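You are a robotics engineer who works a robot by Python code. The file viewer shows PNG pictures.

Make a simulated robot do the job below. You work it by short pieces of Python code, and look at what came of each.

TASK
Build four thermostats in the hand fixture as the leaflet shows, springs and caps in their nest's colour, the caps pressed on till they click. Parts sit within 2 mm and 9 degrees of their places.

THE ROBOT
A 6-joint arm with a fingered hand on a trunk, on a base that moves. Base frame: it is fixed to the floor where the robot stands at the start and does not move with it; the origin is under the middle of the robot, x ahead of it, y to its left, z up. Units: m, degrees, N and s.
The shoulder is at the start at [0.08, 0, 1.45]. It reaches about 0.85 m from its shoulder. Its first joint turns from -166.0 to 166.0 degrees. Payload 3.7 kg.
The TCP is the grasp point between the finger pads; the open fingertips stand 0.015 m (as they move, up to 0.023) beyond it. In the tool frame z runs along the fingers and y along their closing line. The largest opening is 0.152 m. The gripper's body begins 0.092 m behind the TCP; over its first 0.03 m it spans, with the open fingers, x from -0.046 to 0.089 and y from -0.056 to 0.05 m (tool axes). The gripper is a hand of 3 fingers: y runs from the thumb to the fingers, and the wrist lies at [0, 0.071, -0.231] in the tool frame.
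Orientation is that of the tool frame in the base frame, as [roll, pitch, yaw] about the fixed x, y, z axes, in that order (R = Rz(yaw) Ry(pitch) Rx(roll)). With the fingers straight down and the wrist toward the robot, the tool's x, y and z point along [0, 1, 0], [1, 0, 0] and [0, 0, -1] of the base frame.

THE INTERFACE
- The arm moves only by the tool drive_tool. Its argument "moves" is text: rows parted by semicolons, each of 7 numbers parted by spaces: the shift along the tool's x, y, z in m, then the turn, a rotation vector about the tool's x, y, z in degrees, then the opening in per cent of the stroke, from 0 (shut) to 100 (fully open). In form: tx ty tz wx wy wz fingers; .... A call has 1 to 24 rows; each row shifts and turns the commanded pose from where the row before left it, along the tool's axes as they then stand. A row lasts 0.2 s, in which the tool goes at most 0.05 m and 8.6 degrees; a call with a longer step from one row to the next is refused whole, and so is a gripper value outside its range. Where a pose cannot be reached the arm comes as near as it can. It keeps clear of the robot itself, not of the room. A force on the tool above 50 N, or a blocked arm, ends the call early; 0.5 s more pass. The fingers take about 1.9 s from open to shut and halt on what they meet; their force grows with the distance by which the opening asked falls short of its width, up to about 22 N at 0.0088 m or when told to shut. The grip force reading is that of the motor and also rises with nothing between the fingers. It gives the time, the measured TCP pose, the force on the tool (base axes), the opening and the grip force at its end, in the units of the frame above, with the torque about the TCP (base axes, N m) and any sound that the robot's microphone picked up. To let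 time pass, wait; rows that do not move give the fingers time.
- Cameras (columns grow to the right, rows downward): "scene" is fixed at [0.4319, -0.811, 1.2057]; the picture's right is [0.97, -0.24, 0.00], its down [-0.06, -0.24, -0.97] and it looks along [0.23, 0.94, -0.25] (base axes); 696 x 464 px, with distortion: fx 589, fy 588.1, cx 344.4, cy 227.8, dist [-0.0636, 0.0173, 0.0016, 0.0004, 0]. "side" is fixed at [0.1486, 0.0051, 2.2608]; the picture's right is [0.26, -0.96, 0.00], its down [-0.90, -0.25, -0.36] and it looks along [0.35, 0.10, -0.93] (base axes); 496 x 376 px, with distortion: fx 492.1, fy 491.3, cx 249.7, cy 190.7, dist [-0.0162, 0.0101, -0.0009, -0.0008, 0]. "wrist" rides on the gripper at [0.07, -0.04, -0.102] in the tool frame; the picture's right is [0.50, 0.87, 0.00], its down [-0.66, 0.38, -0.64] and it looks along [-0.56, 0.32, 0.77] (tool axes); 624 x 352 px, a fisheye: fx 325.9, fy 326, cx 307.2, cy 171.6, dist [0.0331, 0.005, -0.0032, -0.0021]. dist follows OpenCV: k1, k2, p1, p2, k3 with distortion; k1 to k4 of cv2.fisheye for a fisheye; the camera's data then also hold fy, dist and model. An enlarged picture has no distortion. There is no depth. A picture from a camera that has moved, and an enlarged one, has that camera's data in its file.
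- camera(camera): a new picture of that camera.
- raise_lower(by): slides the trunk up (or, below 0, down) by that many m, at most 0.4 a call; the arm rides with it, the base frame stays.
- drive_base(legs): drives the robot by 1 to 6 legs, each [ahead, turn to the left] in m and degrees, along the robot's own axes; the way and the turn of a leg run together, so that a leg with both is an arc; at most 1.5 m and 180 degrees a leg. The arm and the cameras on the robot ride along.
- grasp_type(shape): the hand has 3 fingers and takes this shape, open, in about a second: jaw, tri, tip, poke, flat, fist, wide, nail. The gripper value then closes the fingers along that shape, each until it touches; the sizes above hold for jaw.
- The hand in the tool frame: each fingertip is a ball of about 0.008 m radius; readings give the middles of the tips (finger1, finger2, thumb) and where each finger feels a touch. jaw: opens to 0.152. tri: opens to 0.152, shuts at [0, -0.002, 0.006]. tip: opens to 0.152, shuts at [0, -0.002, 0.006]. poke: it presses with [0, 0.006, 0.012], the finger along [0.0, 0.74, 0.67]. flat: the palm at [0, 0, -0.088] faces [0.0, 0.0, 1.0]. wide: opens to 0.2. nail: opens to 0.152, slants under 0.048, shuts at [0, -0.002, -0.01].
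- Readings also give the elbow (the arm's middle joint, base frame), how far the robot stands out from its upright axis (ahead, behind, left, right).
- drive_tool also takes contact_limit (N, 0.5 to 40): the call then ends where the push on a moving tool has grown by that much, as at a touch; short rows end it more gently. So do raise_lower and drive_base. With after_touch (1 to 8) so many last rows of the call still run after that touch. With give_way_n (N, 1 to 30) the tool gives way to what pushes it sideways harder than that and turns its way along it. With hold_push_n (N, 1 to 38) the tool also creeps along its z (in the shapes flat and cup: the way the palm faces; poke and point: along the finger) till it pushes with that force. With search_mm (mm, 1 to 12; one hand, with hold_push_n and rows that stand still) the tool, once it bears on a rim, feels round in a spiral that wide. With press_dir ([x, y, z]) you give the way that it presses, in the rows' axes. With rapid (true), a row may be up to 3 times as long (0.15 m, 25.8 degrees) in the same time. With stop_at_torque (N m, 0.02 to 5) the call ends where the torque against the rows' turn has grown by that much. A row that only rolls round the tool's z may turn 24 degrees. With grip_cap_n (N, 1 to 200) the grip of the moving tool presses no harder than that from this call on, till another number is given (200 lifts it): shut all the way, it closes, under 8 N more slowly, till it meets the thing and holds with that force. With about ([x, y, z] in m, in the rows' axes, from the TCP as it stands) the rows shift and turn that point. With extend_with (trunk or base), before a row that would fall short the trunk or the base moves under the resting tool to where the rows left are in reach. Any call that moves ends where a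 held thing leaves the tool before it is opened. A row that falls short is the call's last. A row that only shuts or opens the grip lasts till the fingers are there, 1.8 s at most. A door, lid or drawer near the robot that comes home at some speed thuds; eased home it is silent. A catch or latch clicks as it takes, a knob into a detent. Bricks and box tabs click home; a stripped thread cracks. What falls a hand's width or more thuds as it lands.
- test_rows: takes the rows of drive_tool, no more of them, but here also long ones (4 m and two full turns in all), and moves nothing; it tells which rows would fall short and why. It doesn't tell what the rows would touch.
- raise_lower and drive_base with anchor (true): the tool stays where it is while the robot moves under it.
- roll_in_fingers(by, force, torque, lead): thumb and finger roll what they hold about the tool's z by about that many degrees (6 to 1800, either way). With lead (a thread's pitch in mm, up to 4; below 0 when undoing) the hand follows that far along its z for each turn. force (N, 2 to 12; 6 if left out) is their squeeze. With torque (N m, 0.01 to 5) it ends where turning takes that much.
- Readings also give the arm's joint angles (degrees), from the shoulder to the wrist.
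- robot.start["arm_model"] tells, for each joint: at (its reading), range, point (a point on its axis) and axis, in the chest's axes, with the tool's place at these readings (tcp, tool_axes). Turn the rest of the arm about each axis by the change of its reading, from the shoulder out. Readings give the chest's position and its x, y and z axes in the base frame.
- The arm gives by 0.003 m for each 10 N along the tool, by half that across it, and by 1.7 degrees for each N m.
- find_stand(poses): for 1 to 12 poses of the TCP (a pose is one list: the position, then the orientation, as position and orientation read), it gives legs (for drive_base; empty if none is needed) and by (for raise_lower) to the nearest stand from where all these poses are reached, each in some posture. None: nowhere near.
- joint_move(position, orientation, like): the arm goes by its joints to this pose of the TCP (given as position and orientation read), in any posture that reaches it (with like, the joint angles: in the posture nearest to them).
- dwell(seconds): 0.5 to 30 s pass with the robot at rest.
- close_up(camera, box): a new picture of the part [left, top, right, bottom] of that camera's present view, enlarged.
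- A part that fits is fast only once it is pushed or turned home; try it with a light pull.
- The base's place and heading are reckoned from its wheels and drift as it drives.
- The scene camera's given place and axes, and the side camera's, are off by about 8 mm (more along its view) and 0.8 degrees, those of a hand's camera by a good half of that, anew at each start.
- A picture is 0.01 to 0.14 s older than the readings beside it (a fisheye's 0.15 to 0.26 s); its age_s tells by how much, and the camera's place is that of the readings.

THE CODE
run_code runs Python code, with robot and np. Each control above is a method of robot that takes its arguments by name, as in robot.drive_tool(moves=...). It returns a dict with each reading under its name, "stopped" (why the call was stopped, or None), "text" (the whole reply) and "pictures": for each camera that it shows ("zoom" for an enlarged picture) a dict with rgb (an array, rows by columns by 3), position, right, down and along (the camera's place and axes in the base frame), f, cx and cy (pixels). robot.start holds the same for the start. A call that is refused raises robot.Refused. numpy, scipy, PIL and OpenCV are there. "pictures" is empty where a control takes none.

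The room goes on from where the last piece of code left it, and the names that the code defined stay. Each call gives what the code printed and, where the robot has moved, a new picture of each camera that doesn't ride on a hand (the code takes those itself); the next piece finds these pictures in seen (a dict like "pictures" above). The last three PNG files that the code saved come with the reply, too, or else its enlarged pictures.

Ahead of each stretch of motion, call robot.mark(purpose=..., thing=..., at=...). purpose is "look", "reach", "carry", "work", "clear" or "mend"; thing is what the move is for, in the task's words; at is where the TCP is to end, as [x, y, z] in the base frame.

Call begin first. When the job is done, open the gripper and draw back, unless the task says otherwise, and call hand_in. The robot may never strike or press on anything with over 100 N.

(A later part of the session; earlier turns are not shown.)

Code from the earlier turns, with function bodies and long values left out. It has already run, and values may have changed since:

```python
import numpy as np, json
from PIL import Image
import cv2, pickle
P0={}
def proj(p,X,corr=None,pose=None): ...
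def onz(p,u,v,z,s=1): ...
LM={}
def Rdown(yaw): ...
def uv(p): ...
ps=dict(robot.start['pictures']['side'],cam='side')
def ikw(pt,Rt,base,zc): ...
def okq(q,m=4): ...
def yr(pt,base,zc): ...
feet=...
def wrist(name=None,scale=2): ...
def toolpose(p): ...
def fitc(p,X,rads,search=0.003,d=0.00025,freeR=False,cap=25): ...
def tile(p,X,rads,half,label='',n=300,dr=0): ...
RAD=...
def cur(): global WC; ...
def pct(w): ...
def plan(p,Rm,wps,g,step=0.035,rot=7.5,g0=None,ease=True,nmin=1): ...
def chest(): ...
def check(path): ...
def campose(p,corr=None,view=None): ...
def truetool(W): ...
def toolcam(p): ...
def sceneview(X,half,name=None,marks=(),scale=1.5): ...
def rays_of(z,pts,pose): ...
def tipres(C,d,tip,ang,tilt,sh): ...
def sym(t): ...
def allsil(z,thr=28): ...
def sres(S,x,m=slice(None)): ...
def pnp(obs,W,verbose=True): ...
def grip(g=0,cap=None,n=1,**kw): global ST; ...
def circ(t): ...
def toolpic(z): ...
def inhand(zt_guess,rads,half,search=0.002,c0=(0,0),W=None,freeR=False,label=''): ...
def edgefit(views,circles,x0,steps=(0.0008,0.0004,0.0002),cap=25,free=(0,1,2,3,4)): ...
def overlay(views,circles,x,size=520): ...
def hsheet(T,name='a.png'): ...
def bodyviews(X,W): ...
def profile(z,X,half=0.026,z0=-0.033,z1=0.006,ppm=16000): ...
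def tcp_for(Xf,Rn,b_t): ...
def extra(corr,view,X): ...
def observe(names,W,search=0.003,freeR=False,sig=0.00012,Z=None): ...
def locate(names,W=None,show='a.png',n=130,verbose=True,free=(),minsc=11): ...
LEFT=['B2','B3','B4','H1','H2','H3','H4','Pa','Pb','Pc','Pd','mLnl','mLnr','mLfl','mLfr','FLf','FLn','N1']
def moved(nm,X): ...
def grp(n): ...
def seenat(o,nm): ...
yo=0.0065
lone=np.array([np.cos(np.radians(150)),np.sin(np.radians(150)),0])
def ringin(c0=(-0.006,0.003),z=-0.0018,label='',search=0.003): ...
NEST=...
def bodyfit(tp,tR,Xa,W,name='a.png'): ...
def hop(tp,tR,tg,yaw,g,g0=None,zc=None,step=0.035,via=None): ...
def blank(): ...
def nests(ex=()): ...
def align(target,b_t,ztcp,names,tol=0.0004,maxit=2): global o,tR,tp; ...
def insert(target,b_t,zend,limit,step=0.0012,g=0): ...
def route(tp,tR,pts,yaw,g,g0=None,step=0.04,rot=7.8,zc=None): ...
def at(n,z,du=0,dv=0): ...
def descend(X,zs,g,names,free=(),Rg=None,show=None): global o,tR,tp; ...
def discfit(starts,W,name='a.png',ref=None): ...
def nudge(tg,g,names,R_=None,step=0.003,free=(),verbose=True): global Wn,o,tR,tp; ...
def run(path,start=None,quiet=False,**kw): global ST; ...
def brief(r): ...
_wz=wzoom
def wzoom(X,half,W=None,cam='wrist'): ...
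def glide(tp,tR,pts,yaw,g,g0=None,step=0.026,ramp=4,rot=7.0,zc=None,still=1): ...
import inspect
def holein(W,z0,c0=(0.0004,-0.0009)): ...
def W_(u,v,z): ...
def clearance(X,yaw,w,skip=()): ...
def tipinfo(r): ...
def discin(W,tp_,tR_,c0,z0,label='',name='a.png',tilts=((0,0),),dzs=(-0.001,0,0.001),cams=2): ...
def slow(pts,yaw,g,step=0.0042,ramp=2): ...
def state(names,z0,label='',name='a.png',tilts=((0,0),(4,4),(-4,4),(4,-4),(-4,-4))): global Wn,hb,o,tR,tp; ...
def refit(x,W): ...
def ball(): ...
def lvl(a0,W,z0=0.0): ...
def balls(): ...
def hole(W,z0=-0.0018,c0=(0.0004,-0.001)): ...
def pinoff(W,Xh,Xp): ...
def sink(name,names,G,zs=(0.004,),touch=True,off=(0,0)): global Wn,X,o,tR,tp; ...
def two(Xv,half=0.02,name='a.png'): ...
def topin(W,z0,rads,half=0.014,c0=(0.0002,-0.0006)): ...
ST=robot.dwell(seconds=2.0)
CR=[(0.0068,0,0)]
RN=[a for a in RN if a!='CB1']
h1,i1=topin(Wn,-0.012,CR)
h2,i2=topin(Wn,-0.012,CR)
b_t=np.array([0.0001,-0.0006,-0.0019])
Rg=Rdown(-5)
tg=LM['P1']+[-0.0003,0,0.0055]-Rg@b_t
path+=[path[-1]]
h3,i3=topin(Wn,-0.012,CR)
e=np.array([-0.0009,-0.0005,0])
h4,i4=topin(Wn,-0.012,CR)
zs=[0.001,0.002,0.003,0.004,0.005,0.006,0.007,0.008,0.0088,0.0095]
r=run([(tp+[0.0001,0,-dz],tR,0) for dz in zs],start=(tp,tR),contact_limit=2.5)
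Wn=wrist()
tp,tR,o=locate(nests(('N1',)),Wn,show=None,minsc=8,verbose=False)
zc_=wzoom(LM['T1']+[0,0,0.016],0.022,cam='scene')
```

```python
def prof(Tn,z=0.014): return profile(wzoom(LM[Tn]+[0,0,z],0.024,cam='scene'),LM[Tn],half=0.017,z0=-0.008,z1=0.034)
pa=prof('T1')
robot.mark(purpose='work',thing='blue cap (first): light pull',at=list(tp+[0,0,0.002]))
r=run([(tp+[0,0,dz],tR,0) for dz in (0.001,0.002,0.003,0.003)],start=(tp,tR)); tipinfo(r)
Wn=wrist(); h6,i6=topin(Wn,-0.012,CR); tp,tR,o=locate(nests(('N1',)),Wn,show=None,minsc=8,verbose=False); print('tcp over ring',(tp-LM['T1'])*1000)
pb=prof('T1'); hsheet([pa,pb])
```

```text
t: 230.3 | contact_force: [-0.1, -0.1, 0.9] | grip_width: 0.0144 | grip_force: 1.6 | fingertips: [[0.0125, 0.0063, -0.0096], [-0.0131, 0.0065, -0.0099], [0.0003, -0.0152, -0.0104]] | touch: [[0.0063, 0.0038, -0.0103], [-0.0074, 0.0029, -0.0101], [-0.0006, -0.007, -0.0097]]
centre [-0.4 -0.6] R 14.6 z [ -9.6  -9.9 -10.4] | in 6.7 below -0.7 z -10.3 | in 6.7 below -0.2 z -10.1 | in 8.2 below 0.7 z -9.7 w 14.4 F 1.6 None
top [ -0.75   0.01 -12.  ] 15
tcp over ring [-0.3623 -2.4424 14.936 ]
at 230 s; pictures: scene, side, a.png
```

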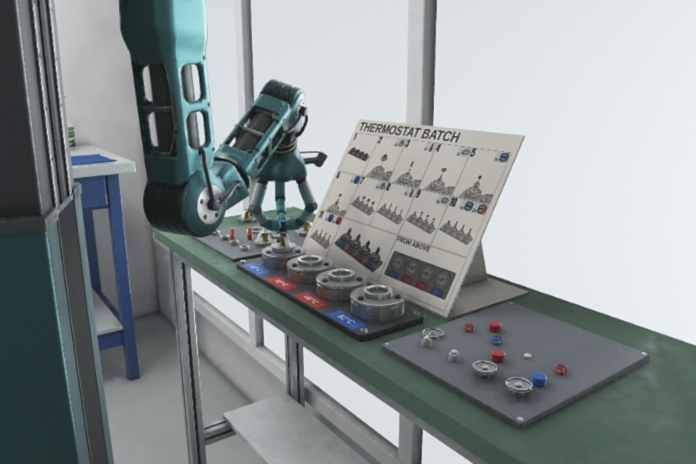

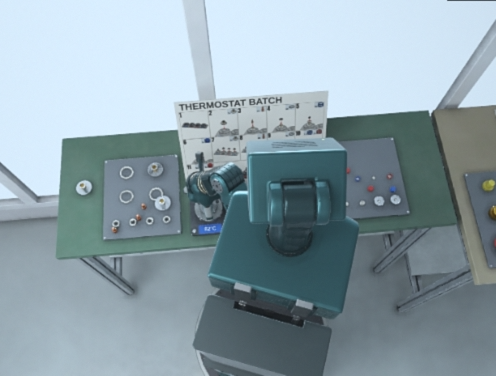

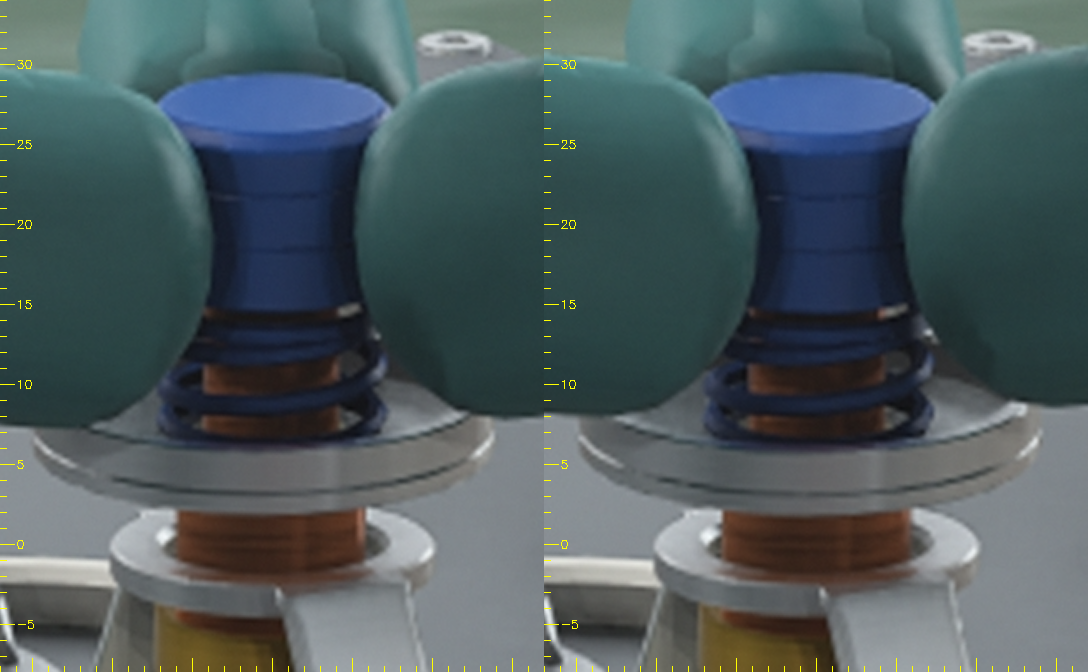

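```python
r=run([(tp+[0,0,dz],tR,0) for dz in (0.001,0.002,0.0027,0.0027,0.0027)],start=(tp,tR)); tipinfo(r)
Wn=wrist(); h6,i6=topin(Wn,-0.012,CR); tp,tR,o=locate(nests(('N1',)),Wn,show=None,minsc=8,verbose=False); print('tcp over ring',(tp-LM['T1'])*1000)
pc=prof('T1'); hsheet([pb,pc])
```

```text
t: 231.7 | contact_force: [-0.6, 0.2, -0.3] | mean force: [0.1, -0.22, -0.01] | grip_width: 0.014 | grip_force: 1.9 | fingertips: [[0.0133, 0.0075, -0.0104], [-0.0131, 0.0065, -0.0099], [0.0003, -0.0152, -0.0104]] | touch: [[0.006, 0.0046, -0.0093], [-0.0077, 0.0028, -0.0101], [-0.0011, -0.0077, -0.0107]]
centre [ 0.4 -0.2] R 15.0 z [-10.4  -9.9 -10.4] | in 7.9 below 1.1 z -9.3 | in 6.5 below -0.2 z -10.1 | in 7.6 below -0.3 z -10.7 w 14.0 F 1.9 None
top [ -0.51  -0.27 -12.  ] 15
tcp over ring [-0.3283 -2.4057 18.1704]
at 232 s; pictures: scene, side, a.png
```

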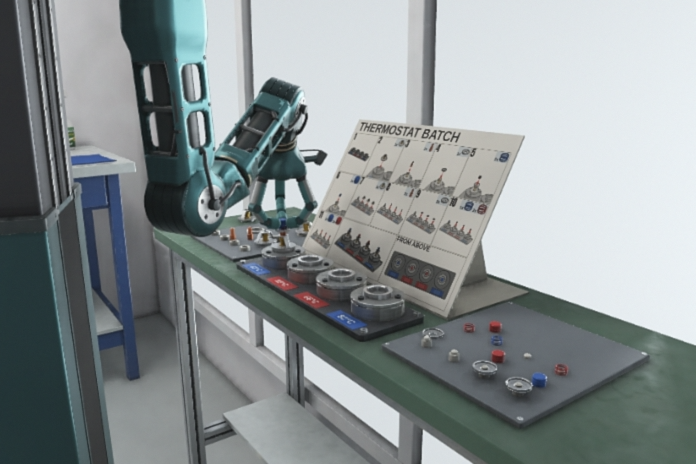

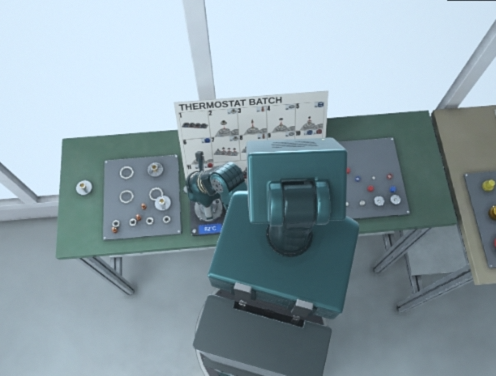

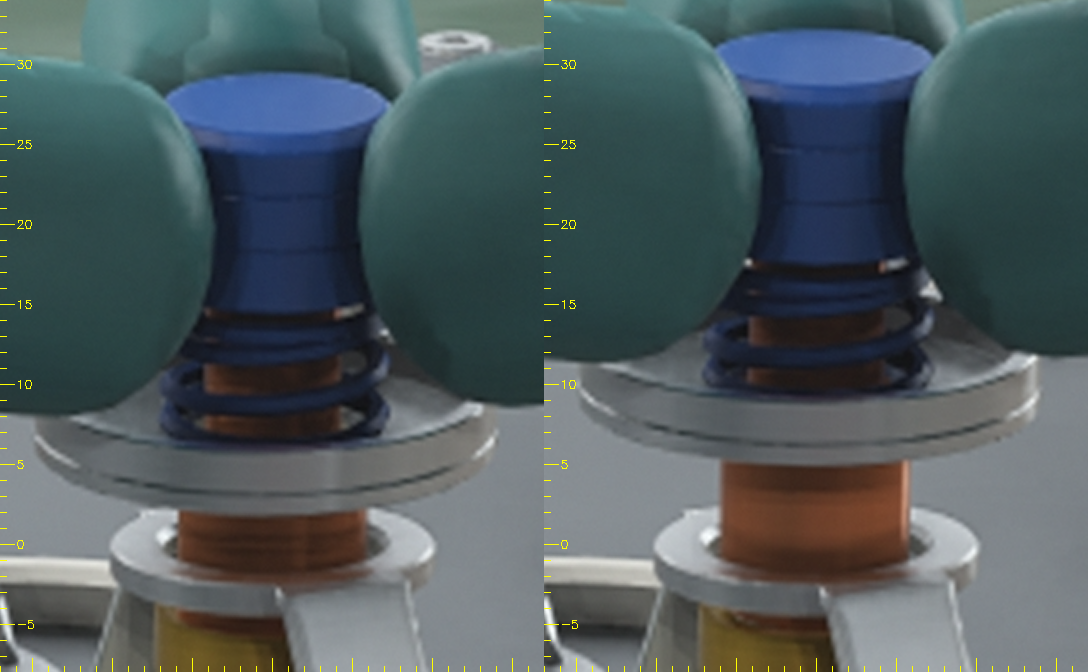

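```python
robot.mark(purpose='work',thing='first thermostat: seat the stack again',at=list(tp-[0,0,0.004]))
r=run([(tp+[0,0.0003,-dz],tR,0) for dz in (0.0012,0.0024,0.0036,0.0046,0.0052,0.0052)],start=(tp,tR),contact_limit=2.5); 
Wn=wrist(); tp,tR,o=locate(nests(('N1',)),Wn,show=None,minsc=8,verbose=False); print('tcp over ring',(tp-LM['T1'])*1000); pd_=prof('T1')
robot.mark(purpose='clear',thing='blue cap (first)',at=list(tp+[0,0,0.022]))
GK=pct(0.028)
r=run([(tp+[0,0,0.0006],tR,GK)]*2+[(tp+[0,0,dz],tR,GK) for dz in (0.005,0.014,0.024)],start=(tp,tR),quiet=None); Wn=wrist(); tp,tR,o=locate(nests(('N1',)),Wn,show=None,minsc=8,verbose=False); print('tcp over ring',(tp-LM['T1'])*1000)
pe=prof('T1'); hsheet([pd_,pe])
```

```text
t: 233.2 | contact_force: [0.0, -0.3, 1.4] | grip_width: 0.0144 | grip_force: 2.3 | fingertips: [[0.0128, 0.0071, -0.01], [-0.0131, 0.0065, -0.0099], [0.0003, -0.0152, -0.0104]] | touch: [[0.0057, 0.0054, -0.0104], [-0.007, 0.0024, -0.0108], [-0.0005, -0.008, -0.0105]]
tcp over ring [-0.2419 -2.1159 13.9166]
Traceback (most recent call last):
  File "code71", line 5, in wzoom
    z=_wz(X,half,W,cam)
  File "code17", line 14, in wzoom
    c=proj(W,X); C,_=campose(W); h=max(half/np.linalg.norm(X-C)*W['f'],8); H,Wd=W['rgb'].shape[:2]
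  File "code8", line 23, in proj
    C,Rm=pose or campose(p,corr); q=(np.asarray(X,float)-C)@Rm
                 ~~~~~~~^^^^^^^^
  File "code23", line 6, in campose
    c=(corr or CORR)[p['cam']]
                     ~^^^^^^^
IndexError: only integers, slices (`:`), ellipsis (`...`), numpy.newaxis (`None`) and integer or boolean arrays are valid indices
at 233 s; pictures: scene, side, 2393_zoom.png, 2394_zoom.png, 2395_zoom.png
```

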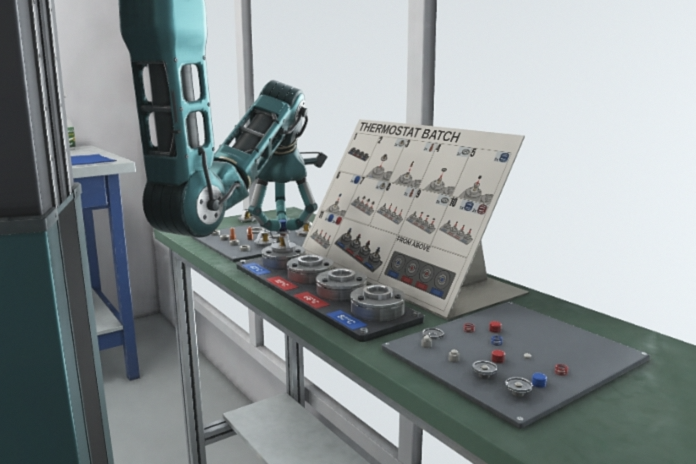

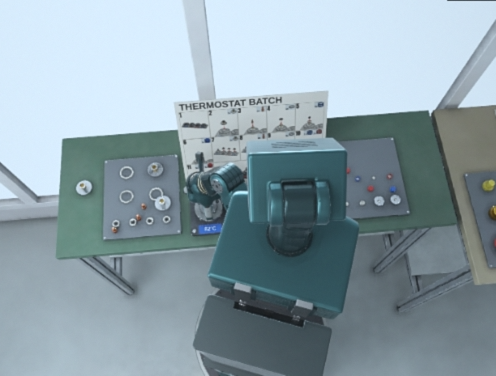

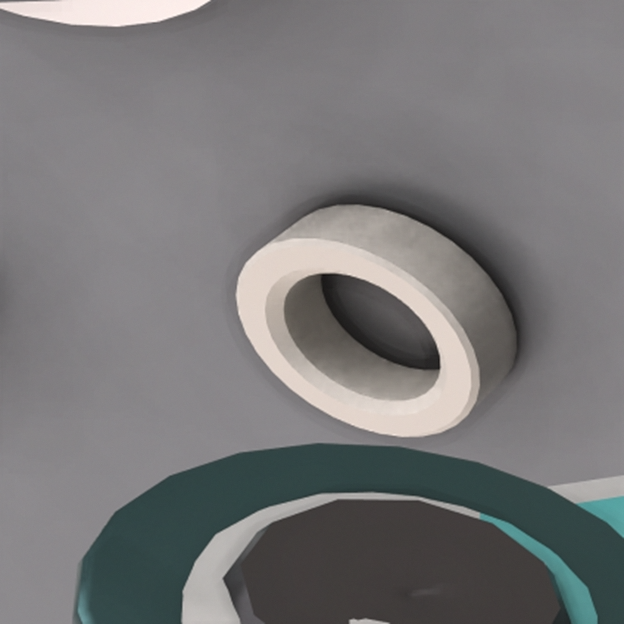

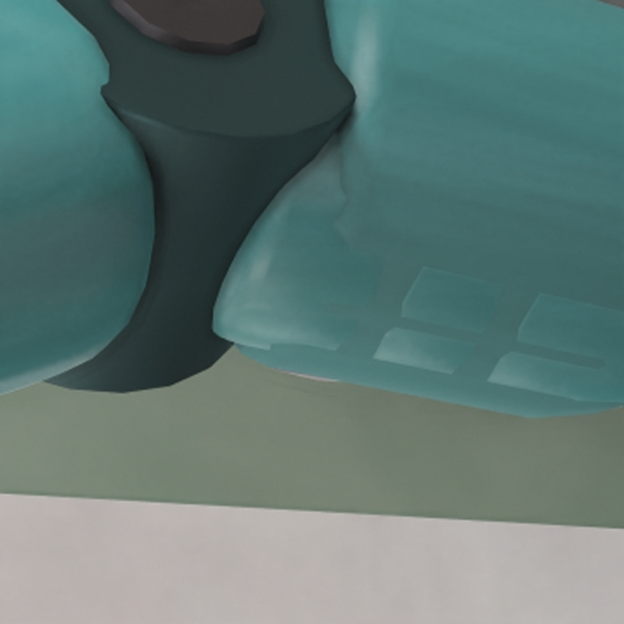

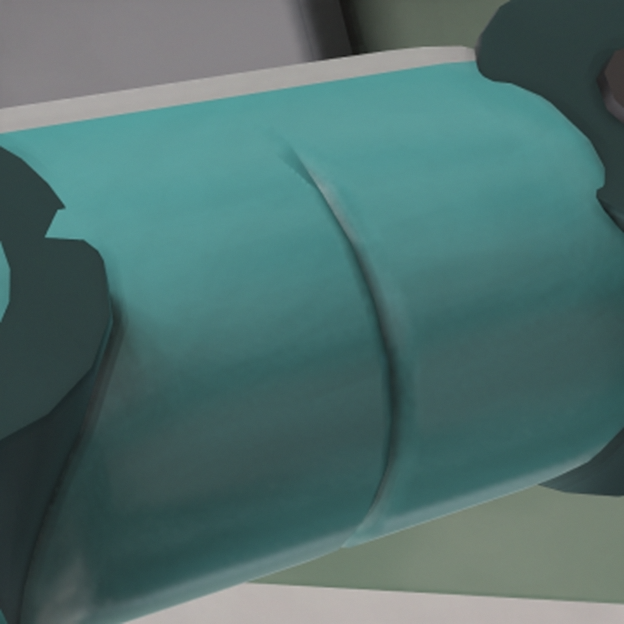

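```python
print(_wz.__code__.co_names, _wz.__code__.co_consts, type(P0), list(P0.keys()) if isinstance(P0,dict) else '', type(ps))
print({k:(type(v).__name__) for k,v in P0.items()}, P0['scene'].keys())
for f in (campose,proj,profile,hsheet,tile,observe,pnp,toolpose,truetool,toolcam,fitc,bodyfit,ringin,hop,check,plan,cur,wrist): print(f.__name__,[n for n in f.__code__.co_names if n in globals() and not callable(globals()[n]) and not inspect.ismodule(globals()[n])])
```

```text
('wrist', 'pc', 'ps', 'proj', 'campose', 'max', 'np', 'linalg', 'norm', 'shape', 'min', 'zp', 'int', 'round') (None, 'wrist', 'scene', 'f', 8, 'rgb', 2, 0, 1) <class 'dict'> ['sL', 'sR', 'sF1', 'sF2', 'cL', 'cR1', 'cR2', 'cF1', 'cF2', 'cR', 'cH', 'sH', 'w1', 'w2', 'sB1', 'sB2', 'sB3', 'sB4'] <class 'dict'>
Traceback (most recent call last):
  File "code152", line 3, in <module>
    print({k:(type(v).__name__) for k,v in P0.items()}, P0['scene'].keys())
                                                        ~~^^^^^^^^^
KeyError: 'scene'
at 233 s; pictures: none, as the robot has not moved
```

```python
print({k:(v if np.size(v)<10 else np.shape(v)) for k,v in ps.items()})
rr_=robot.camera(camera='scene')['pictures']['scene']; print({k:(v if np.size(v)<10 else np.shape(v)) for k,v in rr_.items()})
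pc=dict(rr_); pc['cam']='scene'
for k in ps:
    if k not in pc: print('missing',k,ps[k])
used=set()
for k_,f in list(globals().items()):
    if inspect.isfunction(f):
        def nm_(c): 
            s=set(c.co_names)
            for q_ in c.co_consts:
                if inspect.iscode(q_): s|=nm_(q_)
            return s
        used|={n for n in nm_(f.__code__) if n in globals() and not callable(globals()[n]) and not inspect.ismodule(globals()[n])}
print(sorted(used))
hsheet([prof('T1')])
```

```text
{'position': array([0.1486, 0.0051, 2.2608]), 'right': array([ 0.2638, -0.9646,  0.    ]), 'down': array([-0.8991, -0.2459, -0.3621]), 'along': array([ 0.3493,  0.0955, -0.9321]), 'f': 492.1, 'cx': 249.7, 'cy': 190.7, 'fy': 491.3, 'dist': array([-0.0162,  0.0101, -0.0009, -0.0008,  0.    ]), 'model': 'radial', 'age_s': 0.053, 'rgb': (376, 496, 3), 'cam': 'side', '_C': array([0.1486, 0.0051, 2.2608]), '_R': array([[ 0.2638, -0.8991,  0.3493],
       [-0.9646, -0.2459,  0.0955],
       [ 0.    , -0.3621, -0.9321]]), '_k': (np.float64(0.1486), np.float64(0.0051), np.float64(2.2608), np.float64(0.3493), np.float64(0.0955), np.float64(-0.9321))}
{'position': array([ 0.4319, -0.811 ,  1.2057]), 'right': array([ 0.9701, -0.2429,  0.    ]), 'down': array([-0.0611, -0.2441, -0.9678]), 'along': array([ 0.235 ,  0.9389, -0.2516]), 'f': 589.0, 'cx': 344.4, 'cy': 227.8, 'fy': 588.1, 'dist': array([-0.0636,  0.0173,  0.0016,  0.0004,  0.    ]), 'model': 'radial', 'age_s': 0.025, 'rgb': (464, 696, 3)}
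missing _C [0.1486 0.0051 2.2608]
missing _R [[ 0.2638 -0.8991  0.3493]
 [-0.9646 -0.2459  0.0955]
 [ 0.     -0.3621 -0.9321]]
missing _k (np.float64(0.1486), np.float64(0.0051), np.float64(2.2608), np.float64(0.3493), np.float64(0.0955), np.float64(-0.9321))
['ANG', 'BC', 'CORR', 'DC', 'DIFF', 'DM', 'DM2', 'GONE', 'GZ', 'JA', 'JAn', 'JP', 'JR', 'L1', 'L2', 'LM', 'LOG', 'MAT', 'MR', 'MT', 'NEST', 'OB', 'OBS', 'R0', 'RAD', 'SH', 'ST', 'T', 'T0', 'U', 'V', 'VIEW', 'VS', 'WC', 'Wn', 'X', 'X2', 'Z', 'act', 'ax_', 'b2', 'c_t', 'ea', 'el', 'el0', 'fl0', 'hb', 'o', 'pc', 'ps', 'q0', 'robot', 'shape', 'tR', 'tp', 'wt', 'x']
at 233 s; pictures: a.png
```

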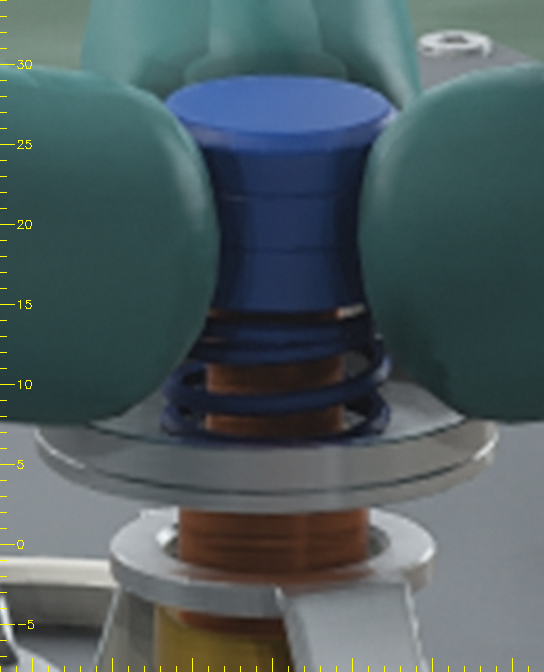

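```python
robot.mark(purpose='clear',thing='blue cap (first)',at=list(tp+[0,0,0.024]))
GK=pct(0.028)
r=run([(tp+[0,0,0.0006],tR,GK)]*2+[(tp+[0,0,dz],tR,GK) for dz in (0.005,0.014,0.026)],start=(tp,tR),quiet=None); Wn=wrist(); tp,tR,o=locate(nests(('N1',)),Wn,show=None,minsc=8,verbose=False); print('tcp over ring',(tp-LM['T1'])*1000)
hsheet([prof('T1')]); Image.fromarray(Wn['rgb']).resize((1248,704),Image.LANCZOS).save('w.png')
sd=robot.camera(camera='side')['pictures']['side']; Image.fromarray(sd['rgb']).resize((1240,940),Image.LANCZOS).save('s.png')
print(feet, robot.start['stands out'], ST['stands out'])
print(LEFT,NEST,{k:RAD[k] for k in 'HBTNP'},{k:LM[k] for k in LM if k[0] in 'BTPH'},lone,yo)
```

```text
tcp over ring [-0.3502 -2.2964 38.2077]
{'B1': ((240, 325), (552, 307)), 'B2': ((274, 404), (518, 217)), 'B3': ((339, 467.5), (442, 178.5)), 'B4': ((410, 470.5), (364, 175.5))} [0.337, 0.268, 0.549, 0.304] [0.352, 0.268, 0.324, 0.304]
['B2', 'B3', 'B4', 'H1', 'H2', 'H3', 'H4', 'Pa', 'Pb', 'Pc', 'Pd', 'mLnl', 'mLnr', 'mLfl', 'mLfr', 'FLf', 'FLn', 'N1'] ['N1', 'N2', 'N3', 'N4', 'n1a', 'n1b', 'n1c', 'n2a', 'n2b', 'n2c', 'n3a', 'n3b', 'n3c', 'n4a', 'n4b', 'n4c', 'FLf', 'FLn', 'FRf', 'FRn', 'mLnr', 'H3', 'H4', 'mRnl'] {'H': [(0.0102, 0, 1)], 'B': [0.01, 0.0069], 'T': [0.01, 0.0069], 'N': [0.0217, 0.0172], 'P': [0.0016]} {'B1': array([0.6414, 0.5324, 0.887 ]), 'B2': array([0.6728, 0.4483, 0.887 ]), 'B3': array([0.5659, 0.5038, 0.887 ]), 'B4': array([0.5747, 0.3901, 0.887 ]), 'H1': array([0.4767, 0.5028, 0.8655]), 'H2': array([0.4942, 0.4561, 0.8655]), 'H3': array([0.5116, 0.4093, 0.8655]), 'H4': array([0.5291, 0.3626, 0.8655]), 'Pa': array([0.4551, 0.4977, 0.8876]), 'Pb': array([0.5108, 0.443 , 0.8876]), 'Pc': array([0.5478, 0.4401, 0.8876]), 'Pd': array([0.6511, 0.4932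, 0.8876]), 'Bx': array([0.561 , 0.6431, 0.8786]), 'B3o182': array([0.5666, 0.5045, 0.887 ]), 'T1': array([0.5916, 0.2503, 0.9149]), 'P1': array([0.5915, 0.2508, 0.9383])} [-0.866  0.5    0.   ] 0.0065
at 236 s; pictures: scene, side, a.png, w.png, s.png
```

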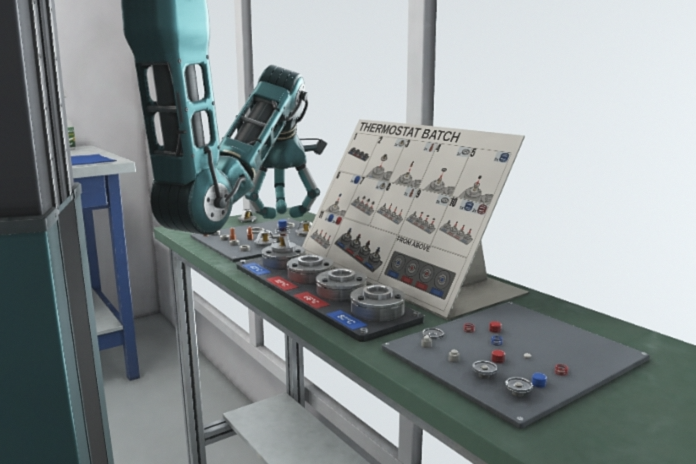

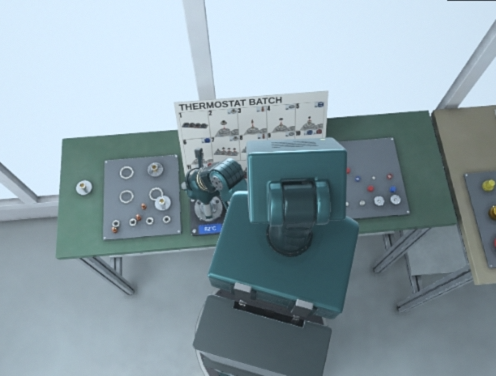

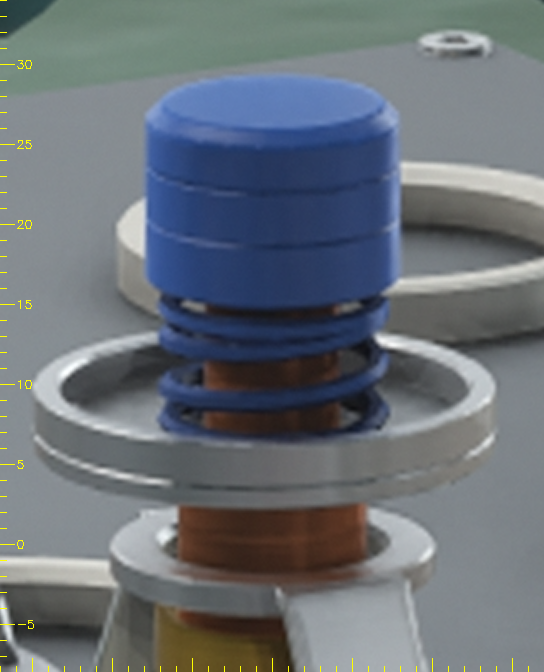

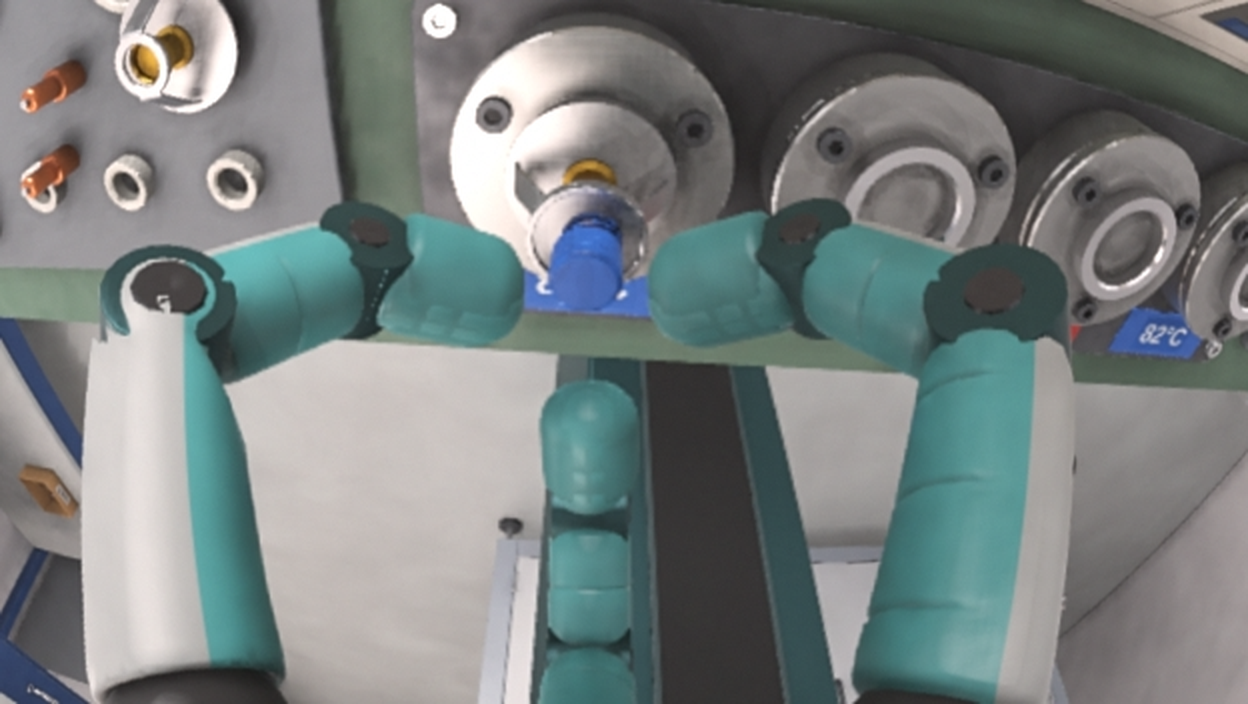

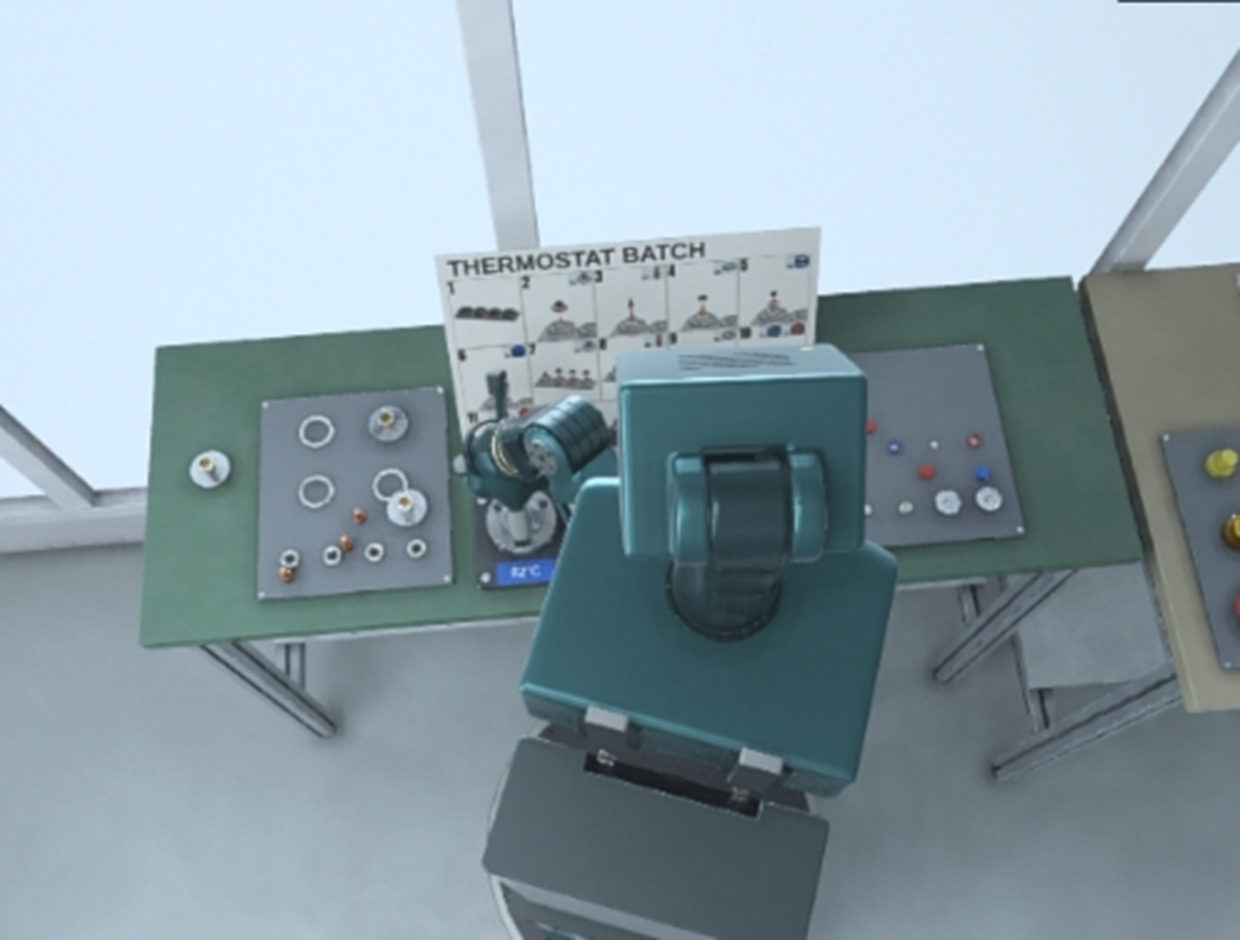

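```python
for px in ((132,294),(376,272),(399,310)):
    F=onz(ps,px[0],px[1],0.0); print(F.round(3),uv(F).round(3),np.linalg.norm(F[:2]-[0.3386,0]).round(3))
def ok(pt,yaw,b,zc,m=4): return okq(ikw(np.asarray(pt,float),Rdown(yaw),b,zc),m)
for h in (0,20,30,45,60):
    b=[0.3386,0,h]
    for zc_ in (1.25,1.30,1.34,1.38,1.42):
        print(h,zc_,'Bx',[ok(LM['Bx']+[0,0,dz],50.3,b,zc_) for dz in (0,0.05)],'B4',ok(LM['B4'],27.3,b,zc_),'B2',ok(LM['B2'],27.1,b,zc_),
          'N2',[ok(LM['N2']+[0,0,dz],-9.5,b,zc_) for dz in (0.018,0.045)],'N3',[ok(LM['N3']+[0,0,dz],-69.5,b,zc_) for dz in (0.018,0.045)],'N4',[ok(LM['N4']+[0,0,dz],-69.5,b,zc_) for dz in (0.018,0.045)])
blank()
```

```text
[0.381 0.62  0.   ] [0.574 0.448 0.   ] 0.622
[ 0.777 -0.434  0.   ] [ 0.576 -0.678  0.   ] 0.617
[ 0.633 -0.565  0.   ] [ 0.395 -0.75   0.   ] 0.637
0 1.25 Bx [False, False] B4 True B2 True N2 [np.False_, np.False_] N3 [np.False_, np.False_] N4 [np.False_, np.False_]
0 1.3 Bx [False, False] B4 True B2 True N2 [np.False_, np.False_] N3 [np.False_, np.False_] N4 [np.False_, np.False_]
0 1.34 Bx [False, False] B4 True B2 True N2 [np.True_, np.True_] N3 [np.False_, np.False_] N4 [np.True_, np.True_]
0 1.38 Bx [False, False] B4 True B2 True N2 [np.True_, np.True_] N3 [np.False_, np.False_] N4 [np.True_, np.True_]
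0 1.42 Bx [False, False] B4 True B2 True N2 [np.True_, np.True_] N3 [np.False_, np.False_] N4 [np.True_, np.True_]
20 1.25 Bx [False, False] B4 False B2 True N2 [np.False_, np.False_] N3 [np.False_, np.False_] N4 [np.False_, np.False_]
20 1.3 Bx [False, False] B4 True B2 True N2 [np.False_, np.False_] N3 [np.False_, np.False_] N4 [np.True_, np.False_]
20 1.34 Bx [False, False] B4 True B2 True N2 [np.True_, np.False_] N3 [np.False_, np.False_] N4 [np.True_, np.True_]
20 1.38 Bx [False, False] B4 True B2 True N2 [np.True_, np.True_] N3 [np.True_, np.False_] N4 [np.True_, np.True_]
20 1.42 Bx [False, False] B4 True B2 True N2 [np.True_, np.True_] N3 [np.True_, np.True_] N4 [np.True_, np.True_]
30 1.25 Bx [False, np.True_] B4 False B2 True N2 [np.False_, np.False_] N3 [np.False_, np.False_] N4 [np.False_, np.False_]
30 1.3 Bx [False, False] B4 True B2 True N2 [np.False_, np.False_] N3 [np.False_, np.False_] N4 [np.True_, np.False_]
30 1.34 Bx [False, False] B4 True B2 True N2 [np.True_, np.False_] N3 [np.True_, np.False_] N4 [np.True_, np.True_]
30 1.38 Bx [False, False] B4 True B2 True N2 [np.True_, np.True_] N3 [np.True_, np.True_] N4 [np.True_, np.True_]
30 1.42 Bx [False, False] B4 True B2 True N2 [np.True_, np.True_] N3 [np.True_, np.True_] N4 [np.True_, np.True_]
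45 1.25 Bx [np.True_, np.True_] B4 False B2 True N2 [np.False_, np.False_] N3 [np.False_, np.False_] N4 [np.False_, np.False_]
45 1.3 Bx [False, np.True_] B4 True B2 True N2 [np.False_, np.False_] N3 [np.False_, np.False_] N4 [np.True_, np.False_]
45 1.34 Bx [False, False] B4 True B2 True N2 [np.True_, np.False_] N3 [np.True_, np.False_] N4 [np.True_, np.True_]
45 1.38 Bx [False, False] B4 True B2 True N2 [np.True_, np.True_] N3 [np.True_, np.True_] N4 [np.True_, np.True_]
45 1.42 Bx [False, False] B4 True B2 True N2 [np.True_, np.True_] N3 [np.True_, np.True_] N4 [np.True_, np.True_]
60 1.25 Bx [np.True_, np.True_] B4 False B2 True N2 [np.False_, np.False_] N3 [np.False_, np.False_] N4 [np.False_, np.False_]
60 1.3 Bx [False, np.True_] B4 True B2 True N2 [np.False_, np.False_] N3 [np.False_, np.False_] N4 [np.True_, np.False_]
60 1.34 Bx [False, np.True_] B4 True B2 True N2 [np.False_, np.False_] N3 [np.True_, np.True_] N4 [np.True_, np.True_]
60 1.38 Bx [False, False] B4 True B2 True N2 [np.True_, np.True_] N3 [np.True_, np.True_] N4 [np.True_, np.True_]
60 1.42 Bx [False, False] B4 True B2 True N2 [np.True_, np.True_] N3 [np.True_, np.True_] N4 [np.True_, np.True_]
at 236 s; pictures: a.png
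```

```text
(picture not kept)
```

```python
Wp=tp+tR@np.array([0,0.071,-0.231]); out=[]
for cam in ('scene','side'):
    z=wzoom(Wp+[0.03,0.02,-0.04],0.17,cam=cam); im=z['rgb'].copy(); C_,_=campose(z)
    for r_ in (0.05,0.06): q=proj(z,Wp); cv2.circle(im,(int(q[0]),int(q[1])),int(r_/np.linalg.norm(Wp-C_)*z['f']),(255,0,255),1)
    for L_ in (W_(0.862,0.088,1.114),W_(0.71,0.088,0.858),W_(0.786,0.088,0.986)):
        q=proj(z,L_); cv2.drawMarker(im,(int(q[0]),int(q[1])),(255,255,0),cv2.MARKER_CROSS,14,1)
    out.append(cv2.resize(im,(int(im.shape[1]*560/im.shape[0]),560)))
hsheet(out)
def leafd(P):
    u_,v_,z_=uv(P); s=np.clip((u_-0.71)*0.5105+(z_-0.858)*0.8599,0,0.298); return np.linalg.norm([u_-0.71-s*0.5105,v_-np.clip(v_,-0.332,0.088),z_-0.858-s*0.8599])
for yaw in (27.1,):
    for dz in (0,0.03,0.06): print(leafd(LM['B2']+[0.0035,0.0055,dz]+Rdown(yaw)@np.array([0,0.071,-0.231])))
print(yr(LM['B2'],*chest()),yr(LM['B4'],*chest()))
```

```text
0.06255758390983687
0.07636157728672181
0.09361558286737515
(-15, 80) (-10, 70)
at 236 s; pictures: a.png
```

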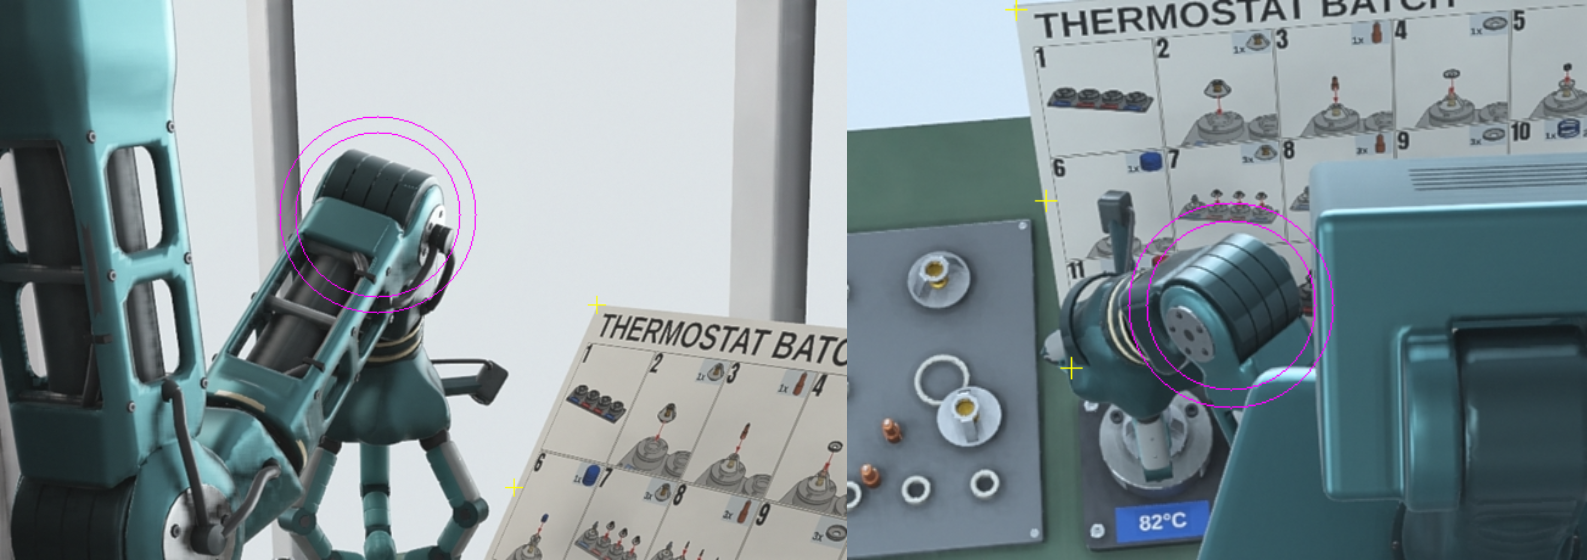

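```python
GB=pct(0.042); LONE={0:np.array([0,-1.,0]),1:np.array([0.866,0.5,0]),2:np.array([-0.866,0.5,0])}
lone=LONE[2]; Rg=Rdown(27.1); X=LM['B2']; tg=X-Rg@(0.0065*lone)+[0,0,0.028]
robot.mark(purpose='reach',thing='thermostat body (for nest 2)',at=list(tg-[0,0,0.0297]))
ST=robot.grasp_type(shape='jaw'); print(ST['stopped'],ST['grip_width'])
path,bad=glide(tp,tR,[at('N1',0.972,0,0.02),W_(0.66,0.12,0.962),W_(0.72,0.19,0.935),tg],27.1,GB,g0=100,step=0.035,ramp=2,still=2); print(len(path),min(leafd(p_+R_@np.array([0,0.071,-0.231])) for p_,R_,g_ in path)); assert not bad
r=run(path,start=(tp,tR),quiet=None); tipinfo(r); Wn=wrist(); LN=[a for a in LEFT if a!='N1']; tp,tR,o=locate(LN,Wn,show='c.png',minsc=8,free=('B2',)); print((tp-tg)*1000); two(X-[0,0,0.008],0.035)
```

```text
None 0.1468
13 0.07539235895385403
centre [-0.9 -0.8] R 29.4 z [5.8 6.2 6.2] w 42.0 F 0.0 None
tool [0.6755 0.4542 0.9158] [179.88   0.03  27.07] vs reading [-0.6  0.   0.8] resid {'B2': (0.0, -0.1), 'B4': (-0.0, -0.1), 'H1': (0.0, -0.1), 'H3': (0.1, 0.0), 'H4': (0.0, 0.1), 'Pa': (0.0, -0.0), 'Pc': (-0.1, -0.0), 'mLnl': (-0.1, 0.0), 'mLnr': (-0.0, 0.1), 'mLfr': (0.0, 0.0), 'FLf': (-0.0, -0.1), 'FLn': (-0.1, 0.2)}
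[-0.768   0.5038  0.7711]
at 239 s; pictures: scene, side, c.png, a.png
```

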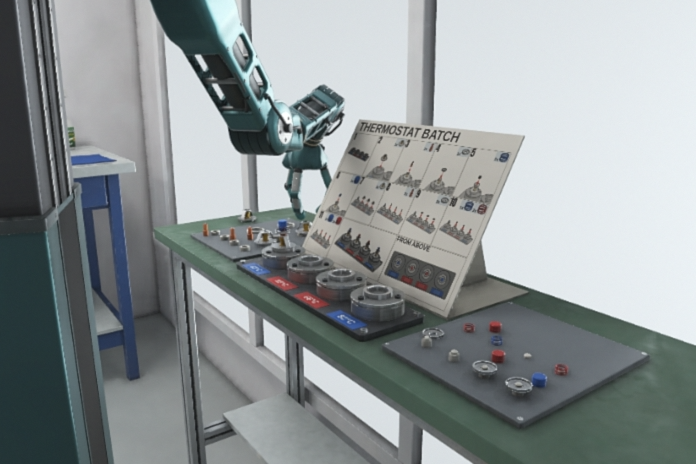

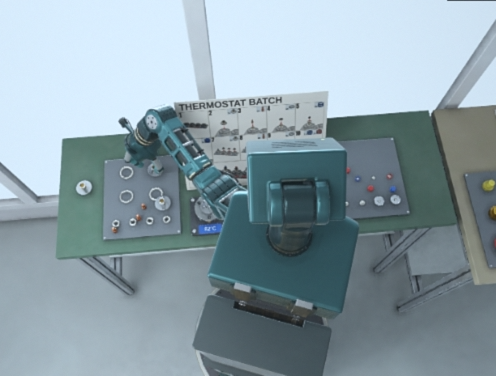

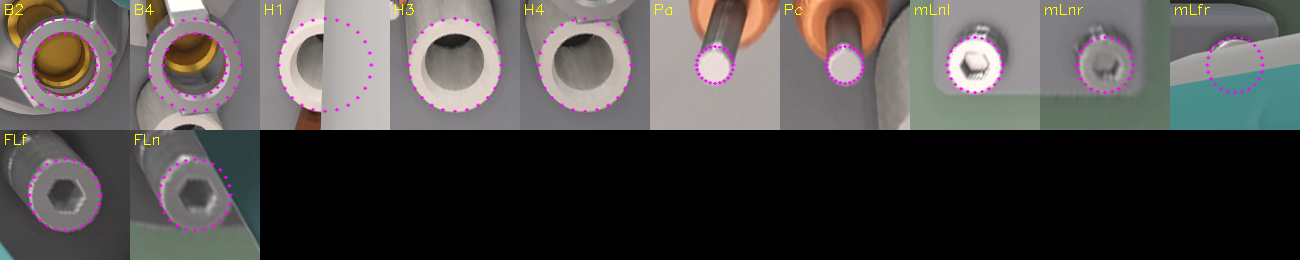

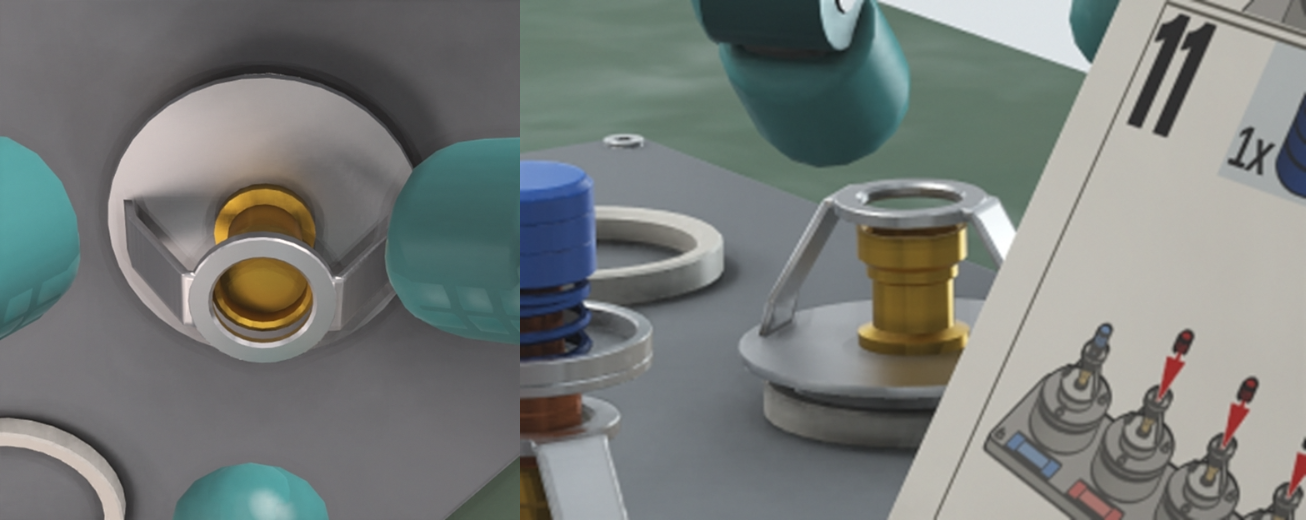

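```python
cj=np.array([-0.0003,-0.0006,0])
def down_to(name,off_t,dz,G,names,mid=0.010,limit=6):
    """sink so that the part's top is at off_t (tool xy) and the TCP dz above it"""
    global tp,tR,o,Wn,X
    for k,h in enumerate((mid,0) if mid else (0,)):
        if name in o: X=seenat(o,name)
        tg=X-tR@off_t; tg[2]=X[2]+dz+h; e=(tg-tp)[:2]
        if k and np.hypot(*e)<0.0006: tg[:2]=tp[:2]
        n=max(2,int(np.ceil((tp[2]-tg[2])/0.0048)))
        r=run([(np.r_[tp[:2]+(tg-tp)[:2]*min(1,(i+1)/max(1,n/2)),tp[2]+(tg[2]-tp[2])*(i+1)/n],tR,G) for i in range(n)]+[(tg,tR,G)],start=(tp,tR),quiet=None,contact_limit=limit)
        Wn=wrist(); tp,tR,o=locate(names,Wn,show=None,minsc=8,free=(name,),verbose=False)
        if name in o: X=seenat(o,name)
        print('part in tool',(tR.T@(X-tp)*1000).round(1),'wanted',(off_t*1000).round(1),r['contact_force'],name in o)
        if r['stopped']: break
    return r
LN=[a for a in LN if a!='mLfr']
r=down_to('B2',0.0065*lone+cj,-0.0017,GB,LN); tipinfo(r); two(X-[0,0,0.008],0.03)
```

```text
part in tool [-6.2  2.5  9.5] wanted [-5.9  2.6  0. ] [0.1, 0.3, 0.9] True
part in tool [-5.6  2.1 -1.5] wanted [-5.9  2.6  0. ] [0.5, 0.0, 0.1] True
centre [-0.3  0.5] R 29.3 z [6.  6.2 5.9] w 41.5 F 0.1 None
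at 242 s; pictures: scene, side, a.png
```

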